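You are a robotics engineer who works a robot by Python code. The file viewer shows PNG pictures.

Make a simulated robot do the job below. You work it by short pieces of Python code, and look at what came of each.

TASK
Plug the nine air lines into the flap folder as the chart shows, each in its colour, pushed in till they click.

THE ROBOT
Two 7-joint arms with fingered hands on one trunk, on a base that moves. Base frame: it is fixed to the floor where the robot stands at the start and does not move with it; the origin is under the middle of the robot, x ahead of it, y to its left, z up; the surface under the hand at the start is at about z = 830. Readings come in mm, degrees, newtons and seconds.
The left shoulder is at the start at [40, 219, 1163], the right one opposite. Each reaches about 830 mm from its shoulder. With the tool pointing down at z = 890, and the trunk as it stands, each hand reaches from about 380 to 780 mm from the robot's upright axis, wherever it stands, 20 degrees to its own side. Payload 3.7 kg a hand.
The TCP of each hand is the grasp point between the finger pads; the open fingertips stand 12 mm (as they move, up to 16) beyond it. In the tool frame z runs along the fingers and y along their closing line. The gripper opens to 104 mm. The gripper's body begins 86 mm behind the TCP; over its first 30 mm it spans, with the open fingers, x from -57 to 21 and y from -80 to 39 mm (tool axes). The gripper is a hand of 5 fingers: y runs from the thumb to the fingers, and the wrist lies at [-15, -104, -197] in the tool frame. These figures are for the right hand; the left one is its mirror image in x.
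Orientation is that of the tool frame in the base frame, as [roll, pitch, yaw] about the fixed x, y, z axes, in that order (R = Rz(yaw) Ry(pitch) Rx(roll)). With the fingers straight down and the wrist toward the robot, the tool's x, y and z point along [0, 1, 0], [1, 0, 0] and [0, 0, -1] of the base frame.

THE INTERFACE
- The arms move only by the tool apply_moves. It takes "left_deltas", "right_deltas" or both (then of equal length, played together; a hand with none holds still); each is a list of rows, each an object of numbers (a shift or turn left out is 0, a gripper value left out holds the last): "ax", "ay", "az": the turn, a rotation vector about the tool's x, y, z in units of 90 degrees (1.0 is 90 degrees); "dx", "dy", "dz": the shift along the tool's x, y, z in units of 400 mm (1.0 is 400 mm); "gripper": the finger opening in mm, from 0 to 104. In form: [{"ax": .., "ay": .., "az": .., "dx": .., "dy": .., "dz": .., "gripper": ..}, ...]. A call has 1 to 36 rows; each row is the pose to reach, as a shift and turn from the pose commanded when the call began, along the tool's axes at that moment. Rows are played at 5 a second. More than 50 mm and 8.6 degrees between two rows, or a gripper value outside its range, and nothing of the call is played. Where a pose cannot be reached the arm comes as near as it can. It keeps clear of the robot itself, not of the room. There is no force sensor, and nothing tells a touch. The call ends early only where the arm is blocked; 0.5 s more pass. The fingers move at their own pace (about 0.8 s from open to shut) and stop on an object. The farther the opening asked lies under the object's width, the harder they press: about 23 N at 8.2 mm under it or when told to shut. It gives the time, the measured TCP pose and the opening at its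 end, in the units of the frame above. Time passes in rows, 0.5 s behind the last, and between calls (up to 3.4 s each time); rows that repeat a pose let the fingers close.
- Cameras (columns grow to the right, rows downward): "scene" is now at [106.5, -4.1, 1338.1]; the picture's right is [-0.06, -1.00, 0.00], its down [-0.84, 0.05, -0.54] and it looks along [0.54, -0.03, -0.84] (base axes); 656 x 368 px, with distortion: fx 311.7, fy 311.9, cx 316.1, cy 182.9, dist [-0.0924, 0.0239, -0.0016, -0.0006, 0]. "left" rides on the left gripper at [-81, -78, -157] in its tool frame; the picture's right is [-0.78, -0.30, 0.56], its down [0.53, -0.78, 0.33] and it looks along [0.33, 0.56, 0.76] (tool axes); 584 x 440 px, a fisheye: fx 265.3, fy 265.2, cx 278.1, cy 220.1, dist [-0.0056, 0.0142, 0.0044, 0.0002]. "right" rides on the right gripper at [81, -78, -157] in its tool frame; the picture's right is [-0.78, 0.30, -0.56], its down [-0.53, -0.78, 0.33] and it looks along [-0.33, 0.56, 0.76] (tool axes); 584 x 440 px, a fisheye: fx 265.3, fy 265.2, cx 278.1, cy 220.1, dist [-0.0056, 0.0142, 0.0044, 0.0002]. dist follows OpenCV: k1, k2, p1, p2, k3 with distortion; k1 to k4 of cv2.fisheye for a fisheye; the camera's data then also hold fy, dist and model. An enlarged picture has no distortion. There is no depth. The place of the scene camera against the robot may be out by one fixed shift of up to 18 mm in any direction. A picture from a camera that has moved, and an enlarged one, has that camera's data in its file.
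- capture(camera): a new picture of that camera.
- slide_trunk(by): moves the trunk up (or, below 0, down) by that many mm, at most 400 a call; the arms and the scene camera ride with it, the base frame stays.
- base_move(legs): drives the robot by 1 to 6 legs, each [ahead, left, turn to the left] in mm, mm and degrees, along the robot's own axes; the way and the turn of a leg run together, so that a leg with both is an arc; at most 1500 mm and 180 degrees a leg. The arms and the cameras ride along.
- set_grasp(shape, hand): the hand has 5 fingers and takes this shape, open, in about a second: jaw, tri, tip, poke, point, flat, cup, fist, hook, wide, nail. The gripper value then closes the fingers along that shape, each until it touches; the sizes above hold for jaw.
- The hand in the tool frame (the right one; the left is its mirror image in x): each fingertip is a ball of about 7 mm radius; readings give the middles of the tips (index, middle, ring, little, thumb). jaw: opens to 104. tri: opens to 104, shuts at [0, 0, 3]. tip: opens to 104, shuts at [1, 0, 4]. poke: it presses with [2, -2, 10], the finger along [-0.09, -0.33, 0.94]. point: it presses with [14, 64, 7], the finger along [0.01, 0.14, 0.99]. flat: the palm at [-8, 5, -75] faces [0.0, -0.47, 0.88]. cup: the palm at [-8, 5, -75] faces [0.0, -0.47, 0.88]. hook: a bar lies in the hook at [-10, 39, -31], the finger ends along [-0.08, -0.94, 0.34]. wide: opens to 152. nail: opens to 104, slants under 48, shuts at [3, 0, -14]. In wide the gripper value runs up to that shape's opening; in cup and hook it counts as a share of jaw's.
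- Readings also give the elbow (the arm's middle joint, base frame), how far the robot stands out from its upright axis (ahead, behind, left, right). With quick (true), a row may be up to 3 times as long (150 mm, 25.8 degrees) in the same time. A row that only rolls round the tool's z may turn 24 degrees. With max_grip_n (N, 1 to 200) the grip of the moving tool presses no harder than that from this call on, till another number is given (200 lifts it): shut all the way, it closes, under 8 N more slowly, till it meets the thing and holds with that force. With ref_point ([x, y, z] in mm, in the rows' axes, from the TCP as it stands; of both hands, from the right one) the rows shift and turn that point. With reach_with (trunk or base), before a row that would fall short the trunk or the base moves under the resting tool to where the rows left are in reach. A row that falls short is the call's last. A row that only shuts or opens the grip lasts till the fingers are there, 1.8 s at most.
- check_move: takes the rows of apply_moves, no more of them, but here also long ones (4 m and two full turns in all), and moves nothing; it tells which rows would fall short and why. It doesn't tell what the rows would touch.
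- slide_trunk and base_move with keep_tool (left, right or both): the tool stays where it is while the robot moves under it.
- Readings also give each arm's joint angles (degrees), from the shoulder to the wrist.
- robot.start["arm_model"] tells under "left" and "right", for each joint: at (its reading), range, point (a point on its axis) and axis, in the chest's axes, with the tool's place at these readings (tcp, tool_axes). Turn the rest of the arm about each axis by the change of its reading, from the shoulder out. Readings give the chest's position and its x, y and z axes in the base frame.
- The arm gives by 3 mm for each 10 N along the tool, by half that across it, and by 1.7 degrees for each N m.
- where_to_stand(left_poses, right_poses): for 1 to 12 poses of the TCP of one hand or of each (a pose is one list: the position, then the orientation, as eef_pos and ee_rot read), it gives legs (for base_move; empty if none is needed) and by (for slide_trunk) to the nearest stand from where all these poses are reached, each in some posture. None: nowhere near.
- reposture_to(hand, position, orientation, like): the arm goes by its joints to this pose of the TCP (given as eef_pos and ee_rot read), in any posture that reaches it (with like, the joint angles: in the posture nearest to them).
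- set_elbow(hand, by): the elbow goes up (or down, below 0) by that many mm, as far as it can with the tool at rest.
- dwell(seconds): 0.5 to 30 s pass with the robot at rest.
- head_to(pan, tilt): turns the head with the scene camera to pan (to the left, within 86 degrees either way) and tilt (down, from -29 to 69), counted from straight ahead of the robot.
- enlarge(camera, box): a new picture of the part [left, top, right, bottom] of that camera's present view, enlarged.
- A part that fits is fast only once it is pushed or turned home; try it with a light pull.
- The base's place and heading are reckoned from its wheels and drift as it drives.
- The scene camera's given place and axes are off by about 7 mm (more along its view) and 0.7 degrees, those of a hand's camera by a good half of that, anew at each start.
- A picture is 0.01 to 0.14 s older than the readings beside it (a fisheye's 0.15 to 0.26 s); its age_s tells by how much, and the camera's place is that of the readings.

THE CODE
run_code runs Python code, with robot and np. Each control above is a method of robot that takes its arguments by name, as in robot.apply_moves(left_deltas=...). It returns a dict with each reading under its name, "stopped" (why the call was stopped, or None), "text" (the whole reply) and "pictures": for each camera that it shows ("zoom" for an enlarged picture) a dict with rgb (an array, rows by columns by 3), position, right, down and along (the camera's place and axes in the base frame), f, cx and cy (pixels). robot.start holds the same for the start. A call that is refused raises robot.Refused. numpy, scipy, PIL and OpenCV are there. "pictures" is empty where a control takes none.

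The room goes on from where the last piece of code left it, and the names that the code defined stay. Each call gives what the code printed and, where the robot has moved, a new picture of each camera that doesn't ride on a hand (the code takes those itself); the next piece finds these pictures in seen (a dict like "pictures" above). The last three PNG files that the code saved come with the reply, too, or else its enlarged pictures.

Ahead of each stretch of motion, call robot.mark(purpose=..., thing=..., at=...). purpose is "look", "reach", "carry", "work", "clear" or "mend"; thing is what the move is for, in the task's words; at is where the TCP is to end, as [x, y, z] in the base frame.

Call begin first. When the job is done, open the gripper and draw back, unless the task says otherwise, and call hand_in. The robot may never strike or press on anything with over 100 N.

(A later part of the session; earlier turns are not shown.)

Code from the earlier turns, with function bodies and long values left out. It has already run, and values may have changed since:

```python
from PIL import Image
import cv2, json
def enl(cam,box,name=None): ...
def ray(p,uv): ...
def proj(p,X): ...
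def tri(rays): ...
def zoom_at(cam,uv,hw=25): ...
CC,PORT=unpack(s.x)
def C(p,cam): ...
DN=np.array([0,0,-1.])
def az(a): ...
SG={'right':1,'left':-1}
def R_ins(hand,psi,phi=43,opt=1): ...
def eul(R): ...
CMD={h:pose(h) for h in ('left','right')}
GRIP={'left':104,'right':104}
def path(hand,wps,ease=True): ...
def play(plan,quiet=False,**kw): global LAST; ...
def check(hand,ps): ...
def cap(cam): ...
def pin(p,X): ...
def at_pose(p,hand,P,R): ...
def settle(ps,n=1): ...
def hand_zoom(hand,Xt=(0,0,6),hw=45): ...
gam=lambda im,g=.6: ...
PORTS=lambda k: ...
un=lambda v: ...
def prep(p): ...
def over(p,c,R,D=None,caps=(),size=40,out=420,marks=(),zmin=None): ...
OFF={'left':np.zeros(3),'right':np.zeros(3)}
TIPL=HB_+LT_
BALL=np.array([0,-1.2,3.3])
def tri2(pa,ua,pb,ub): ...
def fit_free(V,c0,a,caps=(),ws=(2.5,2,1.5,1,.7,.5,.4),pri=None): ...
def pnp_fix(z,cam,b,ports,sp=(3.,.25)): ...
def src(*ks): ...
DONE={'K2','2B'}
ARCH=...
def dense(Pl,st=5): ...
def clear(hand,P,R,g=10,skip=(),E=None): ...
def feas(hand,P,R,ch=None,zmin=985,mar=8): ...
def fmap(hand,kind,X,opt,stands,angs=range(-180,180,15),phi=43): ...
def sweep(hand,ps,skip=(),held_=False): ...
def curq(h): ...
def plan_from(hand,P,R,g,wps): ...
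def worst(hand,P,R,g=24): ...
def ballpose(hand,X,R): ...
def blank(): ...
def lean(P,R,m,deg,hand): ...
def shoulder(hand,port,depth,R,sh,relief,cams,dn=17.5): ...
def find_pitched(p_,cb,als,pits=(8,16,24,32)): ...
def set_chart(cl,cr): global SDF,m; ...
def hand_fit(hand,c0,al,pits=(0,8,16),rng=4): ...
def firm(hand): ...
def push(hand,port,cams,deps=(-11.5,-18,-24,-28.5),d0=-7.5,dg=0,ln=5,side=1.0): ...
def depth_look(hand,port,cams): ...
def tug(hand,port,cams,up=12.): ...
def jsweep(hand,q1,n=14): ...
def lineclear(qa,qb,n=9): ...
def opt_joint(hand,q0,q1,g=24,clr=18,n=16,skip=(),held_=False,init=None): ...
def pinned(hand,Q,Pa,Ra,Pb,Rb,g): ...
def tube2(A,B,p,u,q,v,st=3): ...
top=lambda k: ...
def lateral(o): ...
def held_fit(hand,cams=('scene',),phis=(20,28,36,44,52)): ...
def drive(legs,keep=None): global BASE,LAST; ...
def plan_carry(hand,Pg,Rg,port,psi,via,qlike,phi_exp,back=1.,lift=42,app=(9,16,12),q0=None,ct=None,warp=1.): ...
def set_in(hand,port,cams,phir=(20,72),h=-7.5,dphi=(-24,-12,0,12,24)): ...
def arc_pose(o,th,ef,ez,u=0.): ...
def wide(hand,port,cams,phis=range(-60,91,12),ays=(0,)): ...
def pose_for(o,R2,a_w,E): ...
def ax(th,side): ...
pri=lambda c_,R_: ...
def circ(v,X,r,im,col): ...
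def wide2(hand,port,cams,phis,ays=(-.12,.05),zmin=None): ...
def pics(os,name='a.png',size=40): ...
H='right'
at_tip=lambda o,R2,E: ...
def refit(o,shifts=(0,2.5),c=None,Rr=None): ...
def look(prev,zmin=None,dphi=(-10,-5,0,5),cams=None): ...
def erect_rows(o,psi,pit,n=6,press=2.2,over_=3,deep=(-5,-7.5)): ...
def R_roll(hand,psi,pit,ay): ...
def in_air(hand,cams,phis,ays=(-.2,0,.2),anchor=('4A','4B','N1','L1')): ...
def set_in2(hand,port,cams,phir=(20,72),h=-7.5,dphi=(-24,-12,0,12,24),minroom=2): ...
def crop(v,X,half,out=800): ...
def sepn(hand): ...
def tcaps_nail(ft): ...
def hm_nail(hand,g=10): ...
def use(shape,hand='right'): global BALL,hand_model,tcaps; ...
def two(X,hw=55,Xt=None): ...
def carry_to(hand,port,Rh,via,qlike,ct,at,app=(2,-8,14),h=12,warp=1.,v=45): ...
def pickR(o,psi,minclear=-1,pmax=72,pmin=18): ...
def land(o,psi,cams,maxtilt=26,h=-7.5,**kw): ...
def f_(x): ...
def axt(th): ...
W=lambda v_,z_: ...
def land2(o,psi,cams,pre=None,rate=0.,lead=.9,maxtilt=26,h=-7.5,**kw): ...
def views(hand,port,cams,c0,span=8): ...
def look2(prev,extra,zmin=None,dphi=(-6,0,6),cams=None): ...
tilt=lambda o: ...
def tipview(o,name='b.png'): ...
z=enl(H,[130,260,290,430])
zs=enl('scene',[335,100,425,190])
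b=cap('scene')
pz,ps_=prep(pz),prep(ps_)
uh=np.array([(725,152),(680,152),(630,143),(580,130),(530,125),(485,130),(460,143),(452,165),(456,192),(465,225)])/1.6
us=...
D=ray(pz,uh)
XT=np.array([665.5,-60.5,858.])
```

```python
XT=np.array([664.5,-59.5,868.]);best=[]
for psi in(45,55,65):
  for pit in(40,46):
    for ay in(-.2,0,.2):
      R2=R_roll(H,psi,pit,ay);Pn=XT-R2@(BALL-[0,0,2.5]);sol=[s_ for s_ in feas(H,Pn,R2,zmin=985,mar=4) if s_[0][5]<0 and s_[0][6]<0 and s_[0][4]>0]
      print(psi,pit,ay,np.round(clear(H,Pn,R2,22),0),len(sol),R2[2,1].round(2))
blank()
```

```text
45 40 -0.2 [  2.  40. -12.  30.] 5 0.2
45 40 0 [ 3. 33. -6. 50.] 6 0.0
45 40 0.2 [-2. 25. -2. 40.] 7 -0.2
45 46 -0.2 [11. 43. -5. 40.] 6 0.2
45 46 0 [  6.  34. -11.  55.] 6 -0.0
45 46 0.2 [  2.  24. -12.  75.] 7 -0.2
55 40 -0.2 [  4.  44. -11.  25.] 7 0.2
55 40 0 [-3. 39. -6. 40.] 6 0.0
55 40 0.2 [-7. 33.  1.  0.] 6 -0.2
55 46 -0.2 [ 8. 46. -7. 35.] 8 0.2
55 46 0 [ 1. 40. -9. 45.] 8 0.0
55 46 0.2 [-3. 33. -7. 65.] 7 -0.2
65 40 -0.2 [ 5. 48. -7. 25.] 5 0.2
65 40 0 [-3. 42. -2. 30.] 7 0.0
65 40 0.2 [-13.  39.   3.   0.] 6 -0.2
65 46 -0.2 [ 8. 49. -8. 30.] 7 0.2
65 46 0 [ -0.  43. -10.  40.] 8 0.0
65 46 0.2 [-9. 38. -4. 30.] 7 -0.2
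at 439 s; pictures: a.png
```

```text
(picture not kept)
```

```python
Rt=R_roll(H,52,44,-.17);Pt=ballpose(H,XT+Rt[:,2]*2.5,Rt);f=az(52)
robot.mark(purpose='reach',thing='blue air line of port 2A, by its tube',at=list(Pt))
LAST=robot.set_grasp(shape='tip',hand=H);GRIP[H]=104
ps=path(H,[(Pt-f*50+[8,-8,42],Rt,40.),(Pt-f*16+[0,0,10],Rt,24.,25)]);ps=settle(ps);t=check(H,ps+[(Pt,Rt,24.)]);print(t);sweep(H,ps)
if 'every row' in t:
    play({H:ps});P,R=CMD[H];ph=prep(C(at_pose(hand_zoom(H,(0,0,15),60),H,P+OFF[H],R),H));b=cap('scene');v=prep(pnp_fix(zoom_at('scene',proj(C(b,'scene'),XT),45),'scene',b,('4B','N1','L1','3A')))
    ims=[]
    for vv in(ph,v):
        im,M_=crop(vv,XT,55,800)
        for X in(XT,XT+[0,0,20],XT-[0,0,20]): u=M_[:,:2]@pin(vv,X[None])[0]+M_[:,2];cv2.drawMarker(im,(int(u[0]),int(u[1])),(255,0,255),0,12,1)
        ims.append(im)
    Image.fromarray(np.hstack(ims)).save('a.png')
```

```text
every row is in reach
right 
hard  49 31 16 6 6
plugs 51 43 34 35 35
arch  50 31 12 -5 -5
tips  53 37 30 35 35
right t 441.4 pos [652.  -74.9 877.6] err [ 0.33 -0.07  0.52] rot err 0.64 gap 29.7 q [  50.   39.  -47.   63.  120.  -89. -143.] elbow [379.0, -305.7, 1020.2] chest z 1173.9
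scene tied to ['4B', 'N1', 'L1', '3A'] [-0.25  0.03 -0.17  0.   -0.04 -0.01]
at 441 s; pictures: scene, a.png
```

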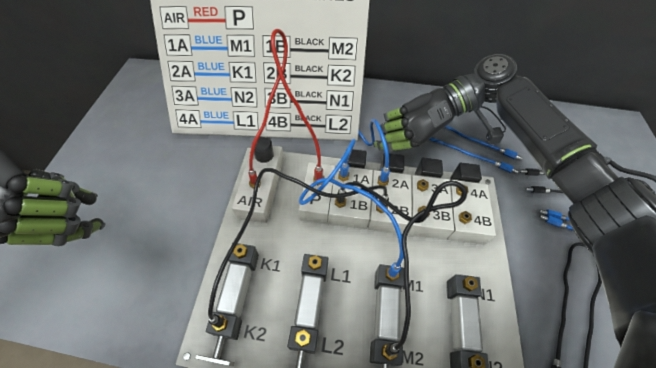

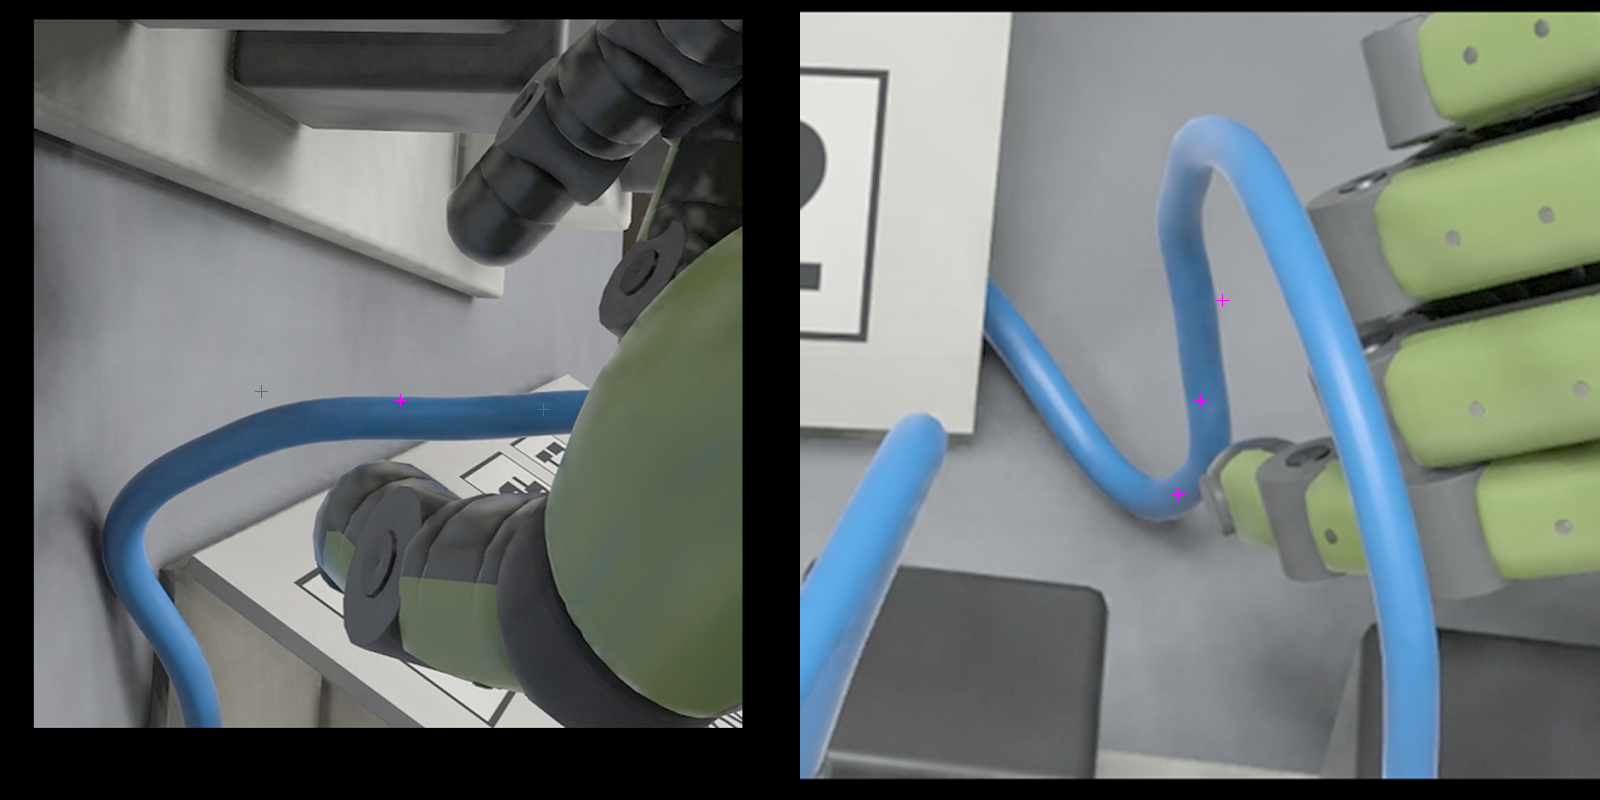

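```python
XT=np.array([667,-59.5,868.]);Pt=ballpose(H,XT+Rt[:,2]*4.,Rt)
def chart_ref():
    z=enl('scene',[150,20,380,150]);return cv2.cvtColor(z['rgb'],cv2.COLOR_RGB2GRAY).astype(np.float32),z
def chart_shift(ref):
    g,z=chart_ref();a,b=ref[0][90:330,70:230],g[90:330,70:230];(dx,dy),q=cv2.phaseCorrelate(a,b);a,b=ref[0][90:330,400:560],g[90:330,400:560];(ex,ey),q2=cv2.phaseCorrelate(a,b);print('chart shift px',np.round([dx,dy,ex,ey],1));return max(abs(dx),abs(dy),abs(ex),abs(ey))
ref=chart_ref();del ARCH['2A']
robot.mark(purpose='reach',thing='blue air line of port 2A, by its tube',at=list(Pt))
play({H:path(H,[(Pt,Rt,22.,8)])+[(Pt,Rt,22.),(Pt,Rt,0),(Pt,Rt,0)]});print(LAST[H+'_fingertips']);i1=gam(hand_zoom(H,(0,0,3),50)['rgb'],.6)
R2=R_roll(H,45,44,-.1);ps=path(H,[(ballpose(H,[680,-100,890],Rt),Rt,0,18),(ballpose(H,[688,-140,915],R2),R2,0,20),(ballpose(H,[675,-175,940],R2),R2,0,15)]);t=check(H,ps);print(t);sweep(H,ps)
if 'every row' in t:
    robot.mark(purpose='carry',thing='blue air line of port 2A, out from behind the chart',at=list(ps[-1][0]));play({H:ps});chart_shift(ref)
    Image.fromarray(np.hstack([cv2.resize(i1,(660,660)),cv2.resize(gam(cap(H)['rgb'],.7),(876,660))])).save('a.png');Image.fromarray(cv2.resize(enl('scene',[320,50,560,215])['rgb'],None,fx=1.6,fy=1.6)).save('b.png')
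```

```text
right t 443.8 pos [665.1 -60.8 867.1] err [0.56 0.47 1.05] rot err 0.64 gap 0.1 q [  52.   35.  -48.   58.  119.  -89. -144.] elbow [393.8, -287.4, 1020.8] chest z 1173.9
[[1.7, 7.7, 4.9], [-8.5, -3.4, -46.8], [-24.4, -6.9, -55.3], [-35.5, -7.7, -62.7], [0.3, -8.0, 4.7]]
every row is in reach
right 
hard  19 28 39 50 60 67 72 78 83
plugs 62 71 81 90 99 99 99 99 99
arch  93 99 99 99 99 99 99 99 99
tips  99 99 99 99 99 99 99 99 99
right t 446.4 pos [ 672.6 -180.   943.3] err [ 1.73 -1.06  2.57] rot err 0.31 gap 0.1 q [  56.   48.  -43.   60.  121.  -94. -142.] elbow [368.9, -346.1, 1062.1] chest z 1173.9
chart shift px [-0.2  0.1 -0.4 -0.1]
at 446 s; pictures: scene, a.png, b.png
```

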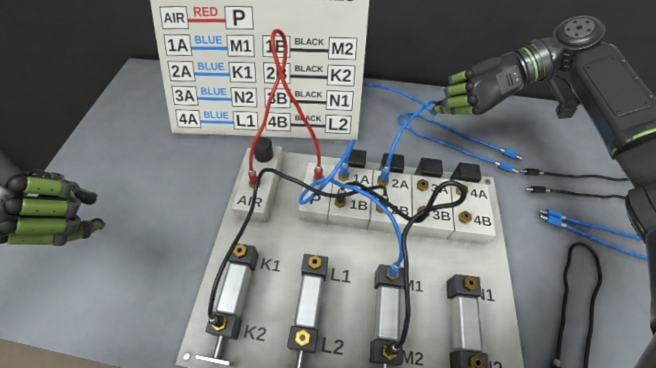

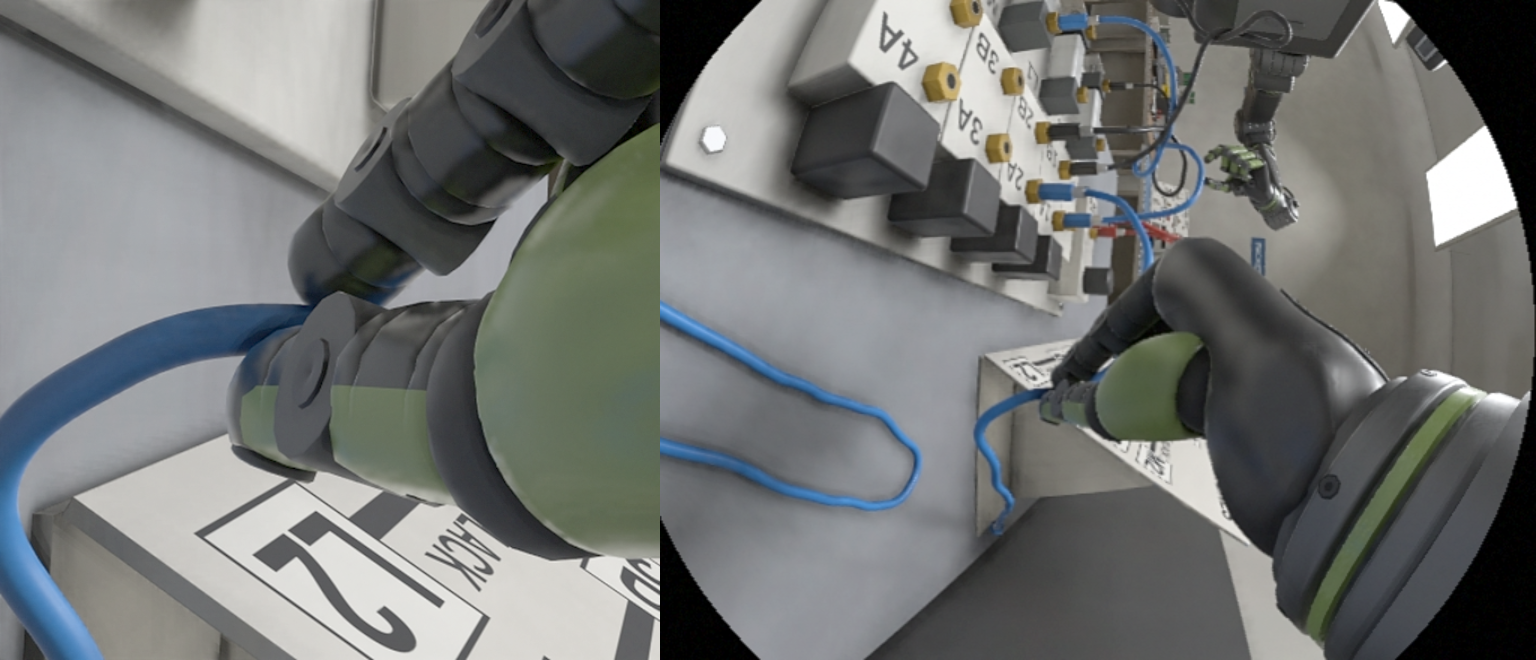

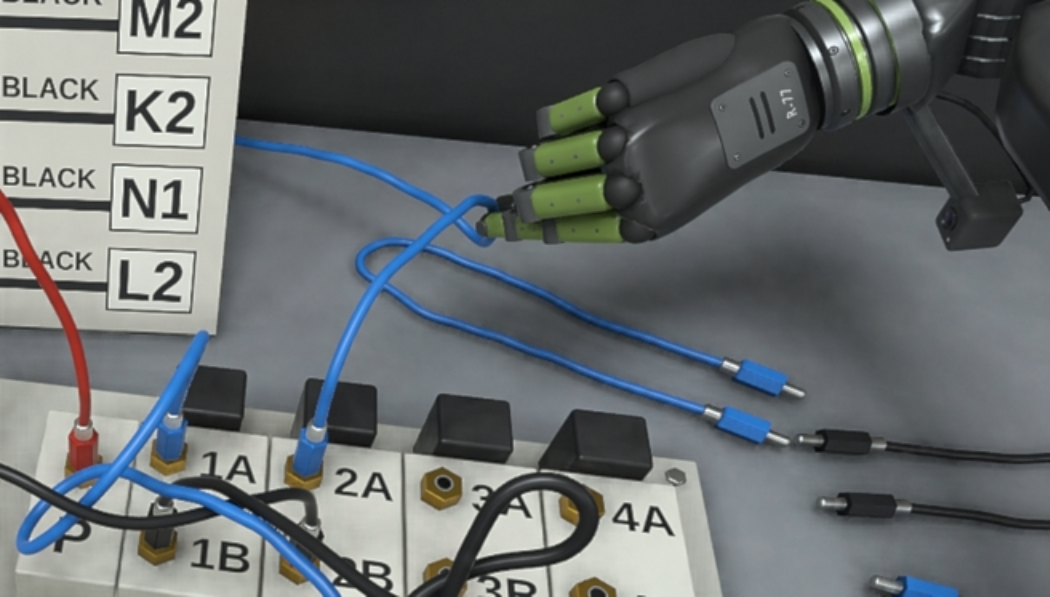

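```python
def bp(X,psi,pit,g=0,v=30): R_=R_ins(H,psi,pit);return (ballpose(H,X,R_),R_,g,v)
ps=path(H,[bp([645,-195,962],38,44,0,16),bp([618,-195,980],20,46,0,22),bp([615,-185,985],-12,50)]);t=check(H,ps);print(len(ps),t);sweep(H,ps)
if 'every row' in t:
    robot.mark(purpose='carry',thing='blue air line of port 2A, its free end to the table',at=list(ps[-1][0]));play({H:ps});chart_shift(ref);print(LAST[H+'_fingertips'])
    Image.fromarray(cv2.resize(gam(cap(H)['rgb'],.7),(876,660))).save('a.png');Image.fromarray(cv2.resize(enl('scene',[330,30,656,215])['rgb'],None,fx=1.8,fy=1.8)).save('b.png')
```

```text
10 every row is in reach
right 
hard  82 84 87 91 96 99 99 99 99 99
plugs 99 99 99 99 99 99 99 99 99 99
arch  99 99 99 99 99 99 99 99 99 99
tips  99 99 99 99 99 99 99 99 99 99
right t 448.8 pos [ 612.  -186.7  987.4] err [ 0.6  -0.37  1.55] rot err 0.64 gap 0.1 q [ 42.  79. -42. 121.  82. -42. -53.] elbow [232.9, -425.8, 1129.2] chest z 1176.1
chart shift px [ 0.8  1.2 -0.3  1. ]
[[1.7, 7.7, 4.9], [-8.0, -2.7, -58.8], [-25.1, -3.9, -64.9], [-36.1, -5.3, -72.0], [-0.7, -7.6, 5.3]]
at 449 s; pictures: scene, a.png, b.png
```

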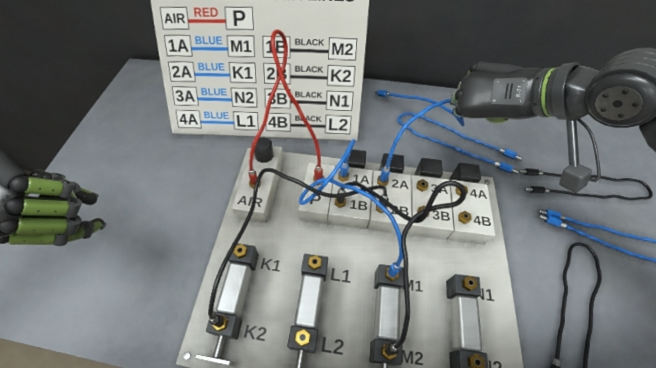

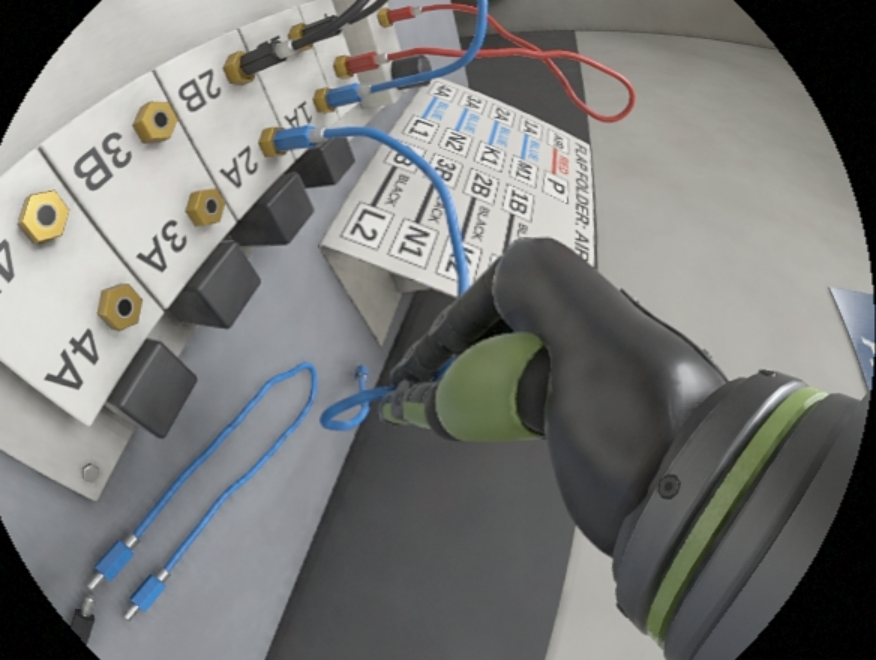

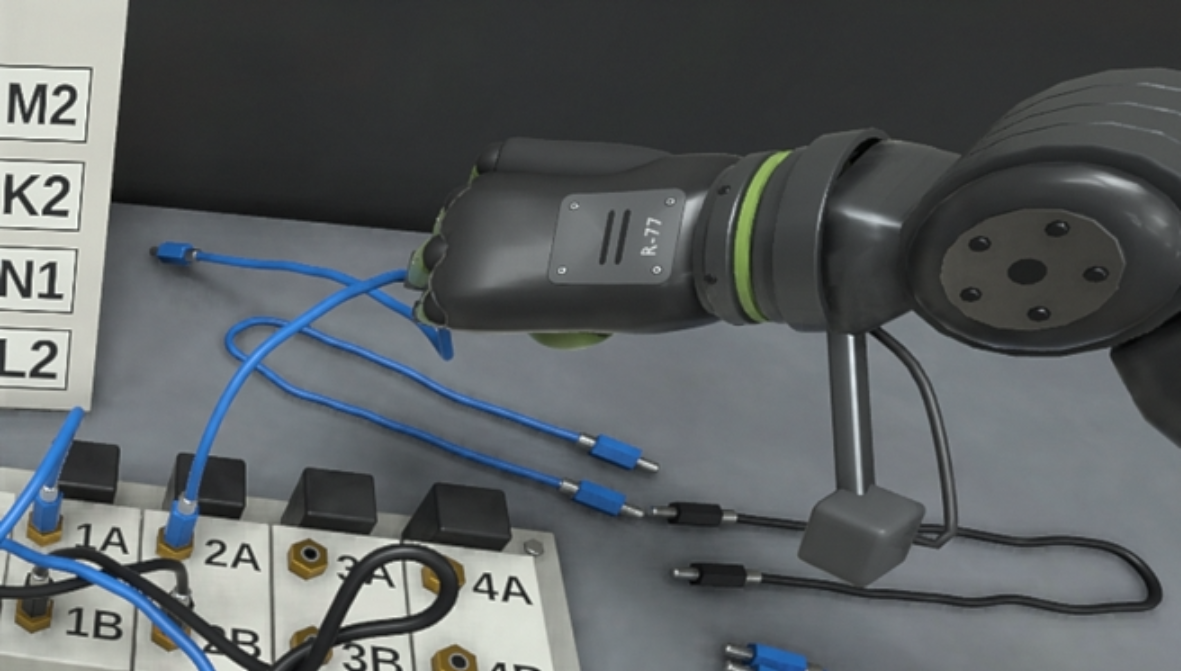

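```python
r=robot.capture(camera='scene')
print(r['text'][:1800])
from PIL import Image
p=r['pictures']['scene']
Image.fromarray(p['rgb']).resize((1312,736),Image.LANCZOS).save('s0.png')
r2=robot.capture(camera='right')
Image.fromarray(r2['pictures']['right']['rgb']).resize((1168,880),Image.LANCZOS).save('r0.png')
r3=robot.capture(camera='left')
Image.fromarray(r3['pictures']['left']['rgb']).resize((1168,880),Image.LANCZOS).save('l0.png')
```

```text
taken
at 449 s; pictures: s0.png, r0.png, l0.png
```

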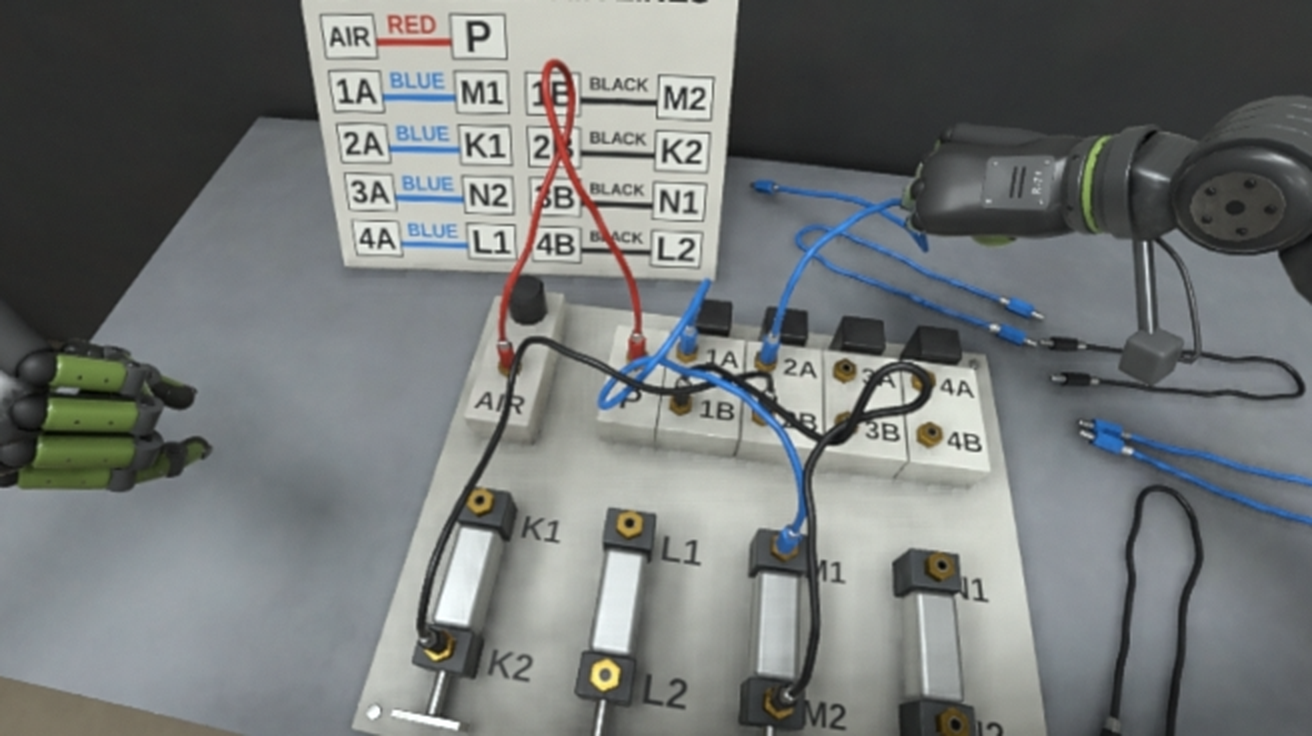

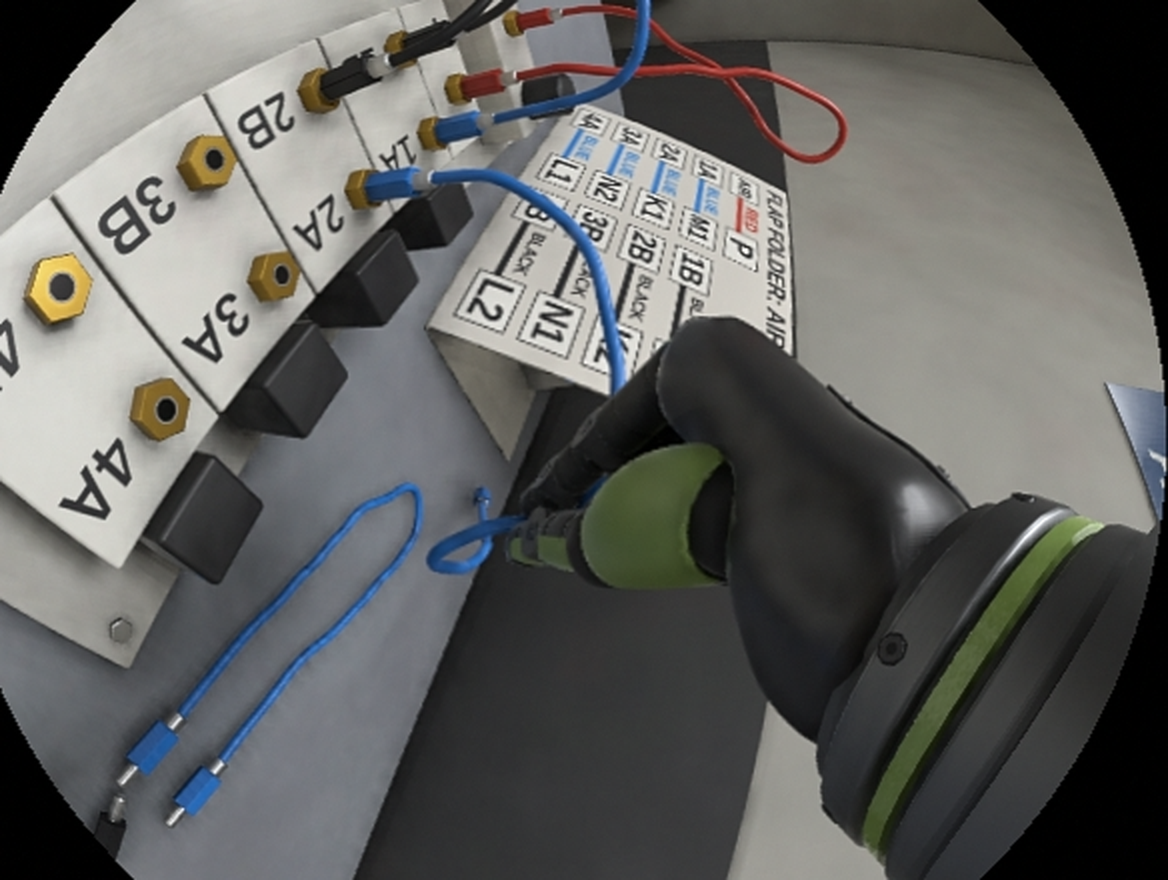

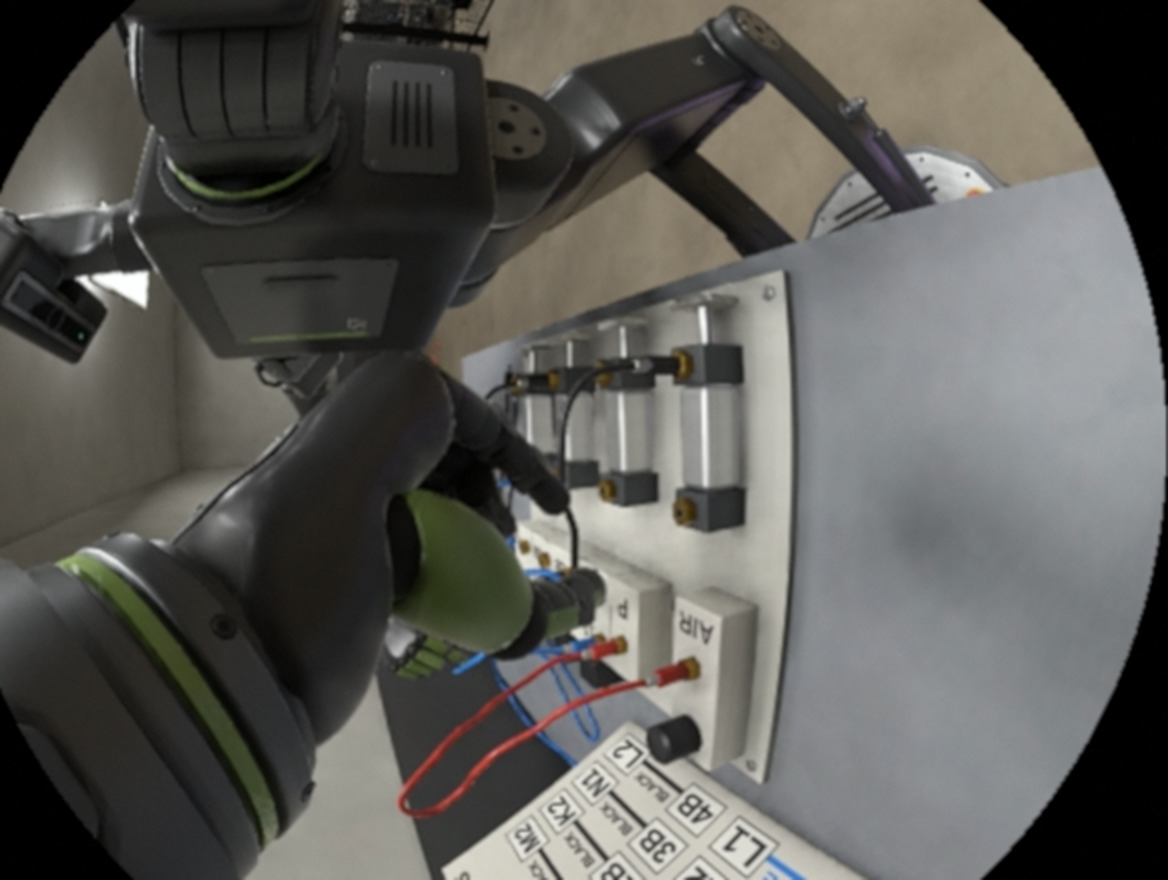

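```python
import types
names=[k for k,v in globals().items() if isinstance(v,types.FunctionType) and v.__module__ in (None,'__main__',__name__)]
print(LAST['right_eef_pos'] if 'right_eef_pos' in LAST else list(LAST.keys()))
print(SG,BALL,OFF,CMD['right'][0],curq('right'))
print([ (j['range']) for j in robot.start['arm_model']['right']['joints']] if 'joints' in robot.start['arm_model']['right'] else robot.start['arm_model']['right'])
for X in[(560,-205,985),(520,-205,985),(490,-200,975),(470,-200,960)]:
    print(X,round(np.linalg.norm(np.array(X)-[554,-58,921])))
    for pit in(35,50,65,80):
        print('   pit',pit,[len(feas(H,*bp(X,psi,pit)[:2])) for psi in(-50,-35,-20,-5,10)])
b=cap('scene');z=enl('scene',[330,60,560,230]) if False else None
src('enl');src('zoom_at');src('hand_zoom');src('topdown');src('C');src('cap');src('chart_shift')
```

```text
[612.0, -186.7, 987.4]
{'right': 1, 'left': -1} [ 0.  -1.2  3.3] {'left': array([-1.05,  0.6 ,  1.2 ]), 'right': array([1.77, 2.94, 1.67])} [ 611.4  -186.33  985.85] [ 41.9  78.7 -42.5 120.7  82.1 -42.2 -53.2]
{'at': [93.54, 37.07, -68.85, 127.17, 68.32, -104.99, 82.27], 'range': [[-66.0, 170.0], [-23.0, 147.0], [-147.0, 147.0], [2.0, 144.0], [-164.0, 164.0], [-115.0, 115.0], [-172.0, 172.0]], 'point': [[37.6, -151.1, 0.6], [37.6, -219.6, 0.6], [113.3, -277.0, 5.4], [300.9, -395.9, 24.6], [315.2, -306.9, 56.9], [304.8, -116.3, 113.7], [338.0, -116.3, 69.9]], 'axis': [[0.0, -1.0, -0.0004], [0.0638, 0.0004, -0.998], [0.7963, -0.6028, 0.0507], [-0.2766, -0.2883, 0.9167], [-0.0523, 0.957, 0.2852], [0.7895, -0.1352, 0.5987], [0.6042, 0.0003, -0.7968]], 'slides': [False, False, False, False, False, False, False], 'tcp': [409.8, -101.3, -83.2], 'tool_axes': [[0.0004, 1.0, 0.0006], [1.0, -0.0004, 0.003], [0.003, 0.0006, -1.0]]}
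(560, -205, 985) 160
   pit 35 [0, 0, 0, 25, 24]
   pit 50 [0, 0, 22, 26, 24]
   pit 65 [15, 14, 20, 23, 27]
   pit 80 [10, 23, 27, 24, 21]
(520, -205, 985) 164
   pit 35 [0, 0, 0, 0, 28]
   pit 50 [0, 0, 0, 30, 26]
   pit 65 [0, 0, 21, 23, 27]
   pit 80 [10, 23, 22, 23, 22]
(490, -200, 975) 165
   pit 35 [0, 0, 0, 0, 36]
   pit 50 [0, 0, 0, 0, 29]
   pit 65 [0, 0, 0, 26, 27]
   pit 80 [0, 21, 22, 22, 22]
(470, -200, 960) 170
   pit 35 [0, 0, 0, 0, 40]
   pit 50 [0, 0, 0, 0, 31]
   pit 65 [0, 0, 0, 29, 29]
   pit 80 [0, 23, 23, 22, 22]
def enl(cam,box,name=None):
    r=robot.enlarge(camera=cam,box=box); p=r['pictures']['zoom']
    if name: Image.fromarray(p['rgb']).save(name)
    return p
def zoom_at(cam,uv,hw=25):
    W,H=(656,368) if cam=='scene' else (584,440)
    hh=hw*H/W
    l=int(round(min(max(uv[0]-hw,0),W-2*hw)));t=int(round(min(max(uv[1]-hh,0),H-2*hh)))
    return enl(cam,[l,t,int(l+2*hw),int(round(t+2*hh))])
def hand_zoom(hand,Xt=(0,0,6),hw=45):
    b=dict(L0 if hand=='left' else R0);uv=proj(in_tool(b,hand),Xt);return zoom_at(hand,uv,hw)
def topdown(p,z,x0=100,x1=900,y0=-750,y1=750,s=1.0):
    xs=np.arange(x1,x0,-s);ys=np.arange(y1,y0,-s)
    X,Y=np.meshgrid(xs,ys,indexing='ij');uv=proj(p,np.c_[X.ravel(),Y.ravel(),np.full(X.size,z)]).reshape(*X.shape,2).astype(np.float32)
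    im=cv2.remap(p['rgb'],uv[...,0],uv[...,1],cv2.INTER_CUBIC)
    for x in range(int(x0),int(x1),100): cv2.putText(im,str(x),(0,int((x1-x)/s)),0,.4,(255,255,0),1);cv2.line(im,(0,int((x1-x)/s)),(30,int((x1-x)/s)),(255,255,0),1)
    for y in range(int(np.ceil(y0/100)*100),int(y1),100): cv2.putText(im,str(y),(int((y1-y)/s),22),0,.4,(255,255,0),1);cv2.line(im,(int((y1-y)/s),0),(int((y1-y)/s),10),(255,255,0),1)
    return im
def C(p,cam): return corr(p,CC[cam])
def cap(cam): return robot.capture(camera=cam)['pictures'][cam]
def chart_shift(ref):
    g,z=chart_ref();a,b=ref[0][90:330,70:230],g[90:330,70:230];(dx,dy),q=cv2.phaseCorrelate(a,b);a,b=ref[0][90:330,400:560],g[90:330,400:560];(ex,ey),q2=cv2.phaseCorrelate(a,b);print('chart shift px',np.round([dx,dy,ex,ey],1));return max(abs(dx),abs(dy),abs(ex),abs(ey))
at 449 s; pictures: none, as the robot has not moved
```

```python
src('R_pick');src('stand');print(ARCH.keys(),DONE)
b0=(134.6,99.9,0)
for X in[(740,-150,830),(760,-170,830),(720,-170,830),(790,-150,830)]:
    fmap('right','pick',X,1,[b0,(134.6,99.9,0,-60),(130,90,15)],angs=range(-45,91,15))
fmap('right','ins',PORTS('K1')+[0,0,18],1,[b0,(134.6,99.9,0,-60),(130,90,15)],angs=range(-45,106,15),phi=43)
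fmap('right','ins',PORTS('K1')+[0,0,18],1,[b0,(134.6,99.9,0,-60),(130,90,15)],angs=range(-45,106,15),phi=55)
```

```text
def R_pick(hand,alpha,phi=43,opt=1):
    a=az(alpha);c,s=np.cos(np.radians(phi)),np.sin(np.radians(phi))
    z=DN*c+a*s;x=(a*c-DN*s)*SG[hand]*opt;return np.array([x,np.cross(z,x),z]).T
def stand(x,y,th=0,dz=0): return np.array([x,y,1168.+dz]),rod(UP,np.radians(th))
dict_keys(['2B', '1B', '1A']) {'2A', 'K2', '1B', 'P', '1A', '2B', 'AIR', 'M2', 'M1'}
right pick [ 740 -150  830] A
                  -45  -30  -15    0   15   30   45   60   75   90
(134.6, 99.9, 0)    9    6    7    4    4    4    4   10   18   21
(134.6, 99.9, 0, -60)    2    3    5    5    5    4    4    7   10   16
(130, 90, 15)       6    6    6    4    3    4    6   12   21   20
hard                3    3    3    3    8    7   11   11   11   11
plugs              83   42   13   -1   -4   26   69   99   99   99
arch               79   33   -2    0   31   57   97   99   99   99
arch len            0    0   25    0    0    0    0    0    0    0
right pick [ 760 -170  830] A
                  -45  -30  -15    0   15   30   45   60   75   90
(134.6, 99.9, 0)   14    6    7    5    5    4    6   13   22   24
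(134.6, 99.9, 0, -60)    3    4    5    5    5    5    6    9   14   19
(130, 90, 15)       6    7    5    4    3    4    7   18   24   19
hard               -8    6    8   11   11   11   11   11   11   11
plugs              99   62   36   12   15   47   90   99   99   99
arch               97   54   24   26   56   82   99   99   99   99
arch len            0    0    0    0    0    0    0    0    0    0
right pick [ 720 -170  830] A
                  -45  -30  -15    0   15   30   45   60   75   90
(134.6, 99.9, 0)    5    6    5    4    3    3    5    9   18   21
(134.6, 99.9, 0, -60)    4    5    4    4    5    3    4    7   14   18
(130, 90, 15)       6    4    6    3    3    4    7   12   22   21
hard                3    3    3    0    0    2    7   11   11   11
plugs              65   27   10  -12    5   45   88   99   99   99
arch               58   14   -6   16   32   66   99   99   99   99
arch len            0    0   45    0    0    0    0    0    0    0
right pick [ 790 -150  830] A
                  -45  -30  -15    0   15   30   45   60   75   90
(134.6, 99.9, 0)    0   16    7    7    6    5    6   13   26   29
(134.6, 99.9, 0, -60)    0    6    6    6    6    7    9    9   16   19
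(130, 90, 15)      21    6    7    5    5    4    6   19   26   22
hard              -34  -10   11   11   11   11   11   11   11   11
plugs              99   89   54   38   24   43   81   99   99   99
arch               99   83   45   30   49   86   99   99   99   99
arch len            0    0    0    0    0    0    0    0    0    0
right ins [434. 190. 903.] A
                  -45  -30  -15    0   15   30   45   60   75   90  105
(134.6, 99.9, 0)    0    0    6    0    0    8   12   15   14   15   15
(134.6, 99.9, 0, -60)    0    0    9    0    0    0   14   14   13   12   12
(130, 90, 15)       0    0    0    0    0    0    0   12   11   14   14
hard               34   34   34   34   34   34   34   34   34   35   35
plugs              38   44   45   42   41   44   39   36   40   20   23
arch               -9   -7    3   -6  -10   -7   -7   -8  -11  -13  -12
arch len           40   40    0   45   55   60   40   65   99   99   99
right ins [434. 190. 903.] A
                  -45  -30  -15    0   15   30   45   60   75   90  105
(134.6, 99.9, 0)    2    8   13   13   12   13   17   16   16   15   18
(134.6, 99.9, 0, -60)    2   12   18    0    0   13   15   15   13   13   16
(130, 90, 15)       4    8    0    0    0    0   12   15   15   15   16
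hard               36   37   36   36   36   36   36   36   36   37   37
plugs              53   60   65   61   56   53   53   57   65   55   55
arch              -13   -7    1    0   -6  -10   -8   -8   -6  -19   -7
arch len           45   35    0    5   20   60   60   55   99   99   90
at 449 s; pictures: none, as the robot has not moved
```

```python
ref=chart_ref()
ps=path(H,[bp((580,-203,985),-14,56,0,22),bp((540,-210,985),-14,64,0,22)])
print(check(H,ps));sweep(H,ps)
if 'every row' in check(H,ps):
    robot.mark(purpose='mend',thing='blue air line 2A-K1, free plug drawn into reach',at=list(ps[-1][0]))
    play({H:settle(ps)});print(sepn(H),chart_shift(ref))
    z=enl('scene',[340,50,560,190],'a.png');Image.fromarray(cv2.resize(cap('right')['rgb'],(1168,880),interpolation=cv2.INTER_CUBIC)).save('b.png')
```

```text
every row is in reach
right 
hard  99 99 99 99
plugs 99 99 99 99
arch  99 99 99 99
tips  99 99 99 99
right t 450.3 pos [ 539.1 -211.1  988.6] err [1.98 0.33 2.31] rot err 0.21 gap 0.1 q [ 40.  92. -41. 125. 103. -45. -57.] elbow [186.7, -432.2, 1184.3] chest z 1176.1
chart shift px [-0.1  0.1 -0.3 -0. ]
15.3 0.30589499256099373
at 450 s; pictures: scene, a.png, b.png
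```

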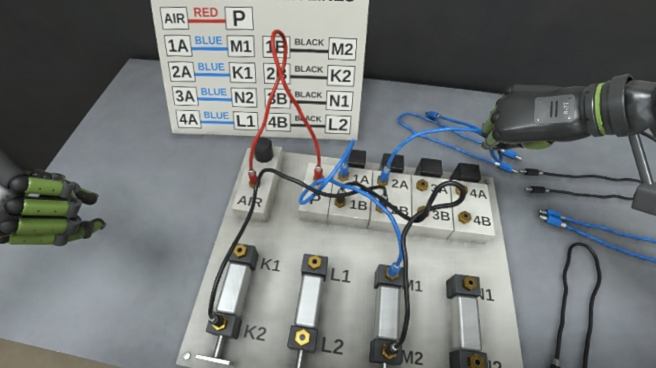

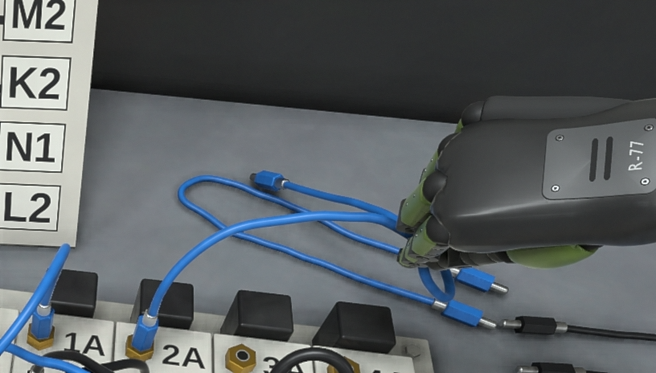

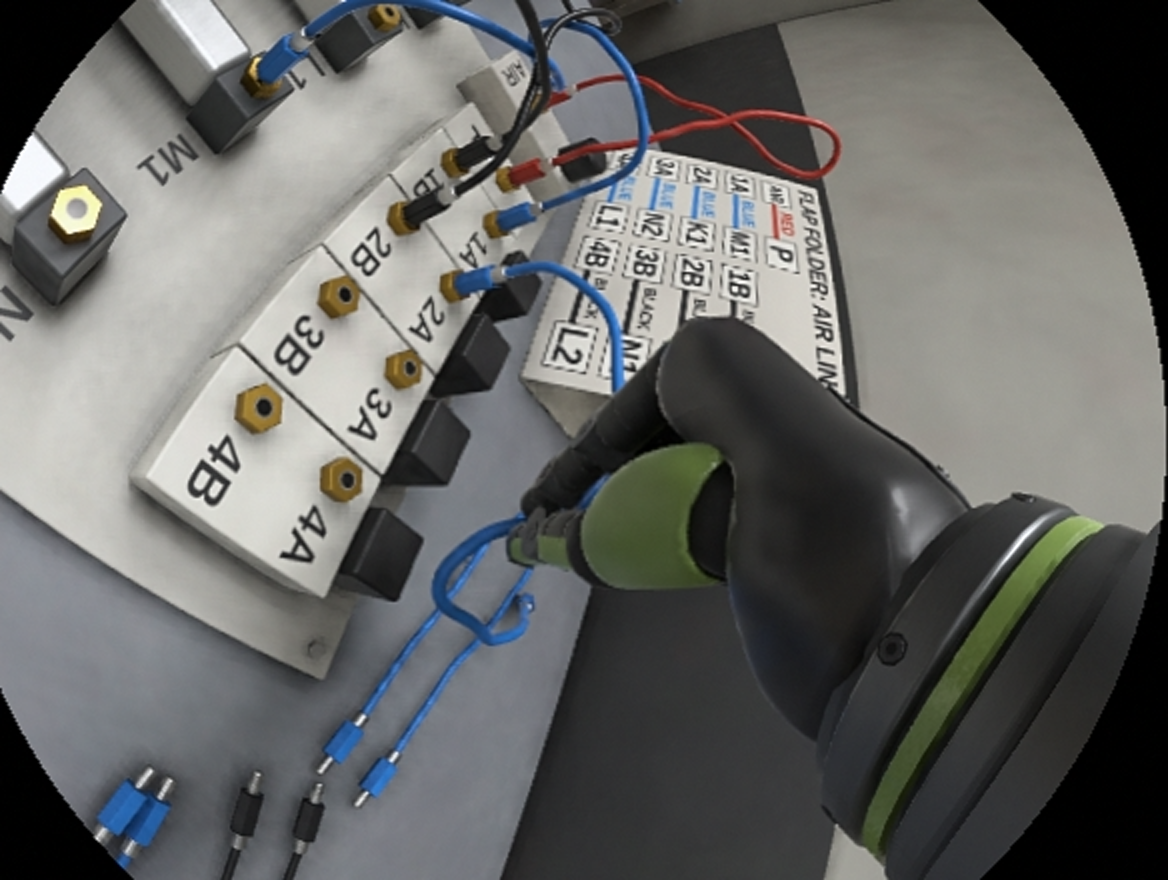

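```python
b=cap('scene');z1=enl('scene',[400,95,520,163],'a.png');br=cap('right');z2=enl('right',[195,240,305,335],'b.png');print(z1['rgb'].shape,z2['rgb'].shape)
bl=cap('left');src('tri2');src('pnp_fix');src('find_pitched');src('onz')
```

```text
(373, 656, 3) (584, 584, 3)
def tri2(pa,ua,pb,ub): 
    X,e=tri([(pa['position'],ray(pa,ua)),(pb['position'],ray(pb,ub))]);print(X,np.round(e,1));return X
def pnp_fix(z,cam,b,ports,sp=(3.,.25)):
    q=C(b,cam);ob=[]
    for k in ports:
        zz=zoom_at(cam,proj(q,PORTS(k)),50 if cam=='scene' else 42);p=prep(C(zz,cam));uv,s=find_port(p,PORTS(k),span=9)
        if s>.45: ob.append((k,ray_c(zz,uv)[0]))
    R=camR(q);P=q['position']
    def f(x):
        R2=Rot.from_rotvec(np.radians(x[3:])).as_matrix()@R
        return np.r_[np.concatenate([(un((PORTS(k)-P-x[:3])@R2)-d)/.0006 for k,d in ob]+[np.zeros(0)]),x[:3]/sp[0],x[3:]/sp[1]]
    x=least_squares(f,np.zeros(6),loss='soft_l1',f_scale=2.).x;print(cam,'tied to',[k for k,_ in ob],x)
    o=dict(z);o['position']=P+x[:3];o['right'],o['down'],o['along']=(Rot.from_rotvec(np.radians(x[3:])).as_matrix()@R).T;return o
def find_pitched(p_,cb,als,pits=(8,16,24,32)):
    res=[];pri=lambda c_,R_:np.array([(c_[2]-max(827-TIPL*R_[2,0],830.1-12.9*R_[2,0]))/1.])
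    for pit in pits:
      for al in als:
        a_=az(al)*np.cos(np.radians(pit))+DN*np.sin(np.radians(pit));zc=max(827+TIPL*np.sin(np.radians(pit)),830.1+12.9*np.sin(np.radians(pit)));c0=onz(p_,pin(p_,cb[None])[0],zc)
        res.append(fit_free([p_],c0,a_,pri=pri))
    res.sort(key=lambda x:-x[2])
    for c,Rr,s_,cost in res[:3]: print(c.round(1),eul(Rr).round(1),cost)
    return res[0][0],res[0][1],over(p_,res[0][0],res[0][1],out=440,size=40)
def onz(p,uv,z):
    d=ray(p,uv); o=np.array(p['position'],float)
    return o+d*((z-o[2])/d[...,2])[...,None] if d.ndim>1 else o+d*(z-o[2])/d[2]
at 450 s; pictures: a.png, b.png
```

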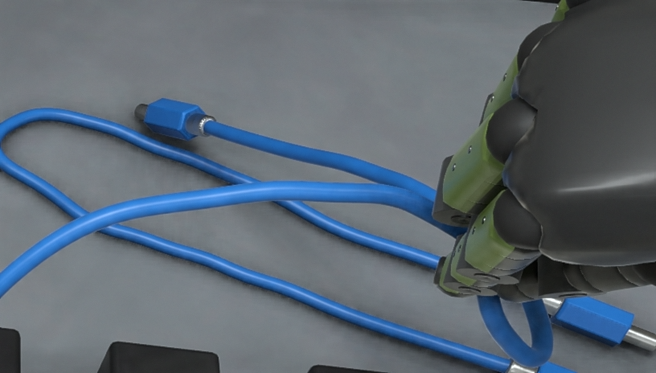

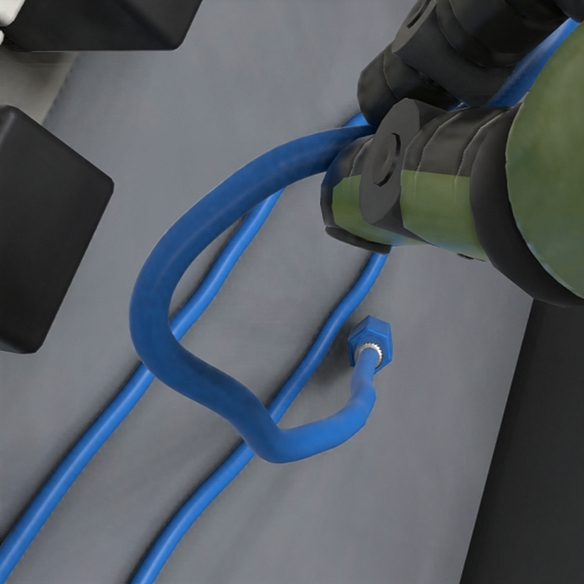

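```python
p1=prep(pnp_fix(z1,'scene',b,('4B','N1','L1','3A')));p2=prep(pnp_fix(z2,'right',br,('4B','4A','3B','3A')))
Xc=tri2(p1,(172,117),p2,(371,338));Xr=tri2(p1,(207,125),p2,(370,355))
a=un(Xc-Xr);print(a)
res=sorted([fit_free([p1,p2],Xc+d,un(az(al)*np.cos(np.radians(pt))+DN*np.sin(np.radians(pt)))) for d in([0,0,0],[0,0,3],[0,0,-3]) for al in(10,25,40) for pt in(20,35)],key=lambda x:-x[2])
c,Rr,s_,cost=res[0];print(c.round(1),eul(Rr).round(1),cost,'tip',(c+TIPL*Rr[:,0]).round(1))
Image.fromarray(np.hstack([over(v,c,Rr,out=440,size=40) for v in(p1,p2)])).save('a.png')
for u1,u2 in[((545,345),(135,300))]: tri2(p1,u1,p2,u2)
```

```text
scene tied to ['4B', 'N1', 'L1', '3A'] [-0.37  0.08 -0.12 -0.   -0.04 -0.02]
right tied to ['4B', '4A', '3B', '3A'] [-0.45  1.4  -0.9   0.04 -0.11 -0.13]
[ 751.34 -218.95  840.14] [0.8 0.8]
[ 733.62 -225.61  853.  ] [0.3 0.3]
[ 0.77  0.29 -0.56]
[ 751.2 -220.7  839.8] [-7.3 34.3 17.1] [(43, 54), (36, 44)] tip [ 772.4 -214.2  824.6]
[ 531.72 -240.18  954.3 ] [3. 3.]
at 450 s; pictures: a.png
```

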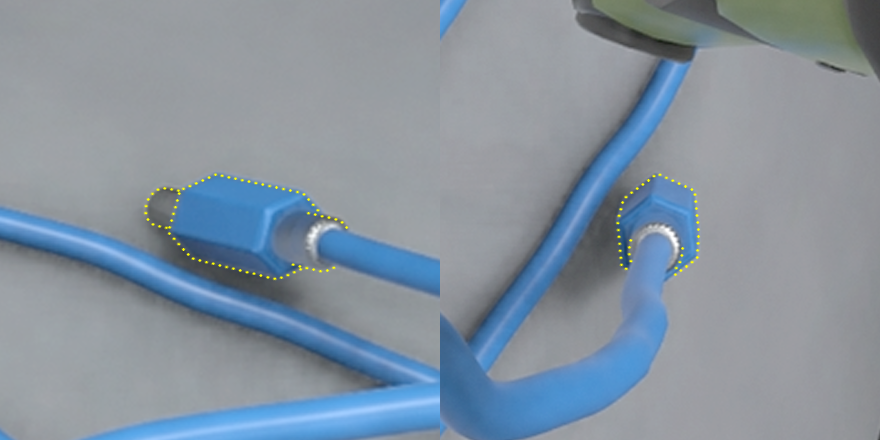

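```python
ps=path(H,[bp((545,-198,998),-14,66,0,12)]);e=ps[-1]
ps+=[(e[0],e[1],20),(e[0],e[1],24)]
ps+=plan_from(H,e[0],e[1],24,[bp((548,-200,1025),-14,68,24,14),bp((560,-235,1075),-25,76,24,30)])
t=check(H,ps);print(len(ps),t);sweep(H,ps)
if 'every row' in t:
    robot.mark(purpose='clear',thing='blue air line 2A-K1, tube let go',at=list(ps[-1][0]))
    play({H:settle(ps)});print(chart_shift(ref))
    z=enl('scene',[340,50,560,190],'a.png');Image.fromarray(cv2.resize(cap('right')['rgb'],(1168,880),interpolation=cv2.INTER_CUBIC)).save('b.png')
```

```text
9 every row is in reach
right 
hard  99 99 99 99 99 99 99 99 99
plugs 99 99 99 99 99 99 99 99 99
arch  99 99 99 99 99 99 99 99 99
tips  99 99 99 99 99 99 99 99 99
right t 454.1 pos [ 558.7 -235.9 1078.5] err [0.69 0.62 1.97] rot err 0.32 gap 24.9 q [ 56.  79. -32. 111. 104. -77. -39.] elbow [242.5, -432.0, 1150.2] chest z 1176.1
chart shift px [-0.3  0.1 -0.5 -0. ]
0.46965398192143937
at 454 s; pictures: scene, a.png, b.png
```

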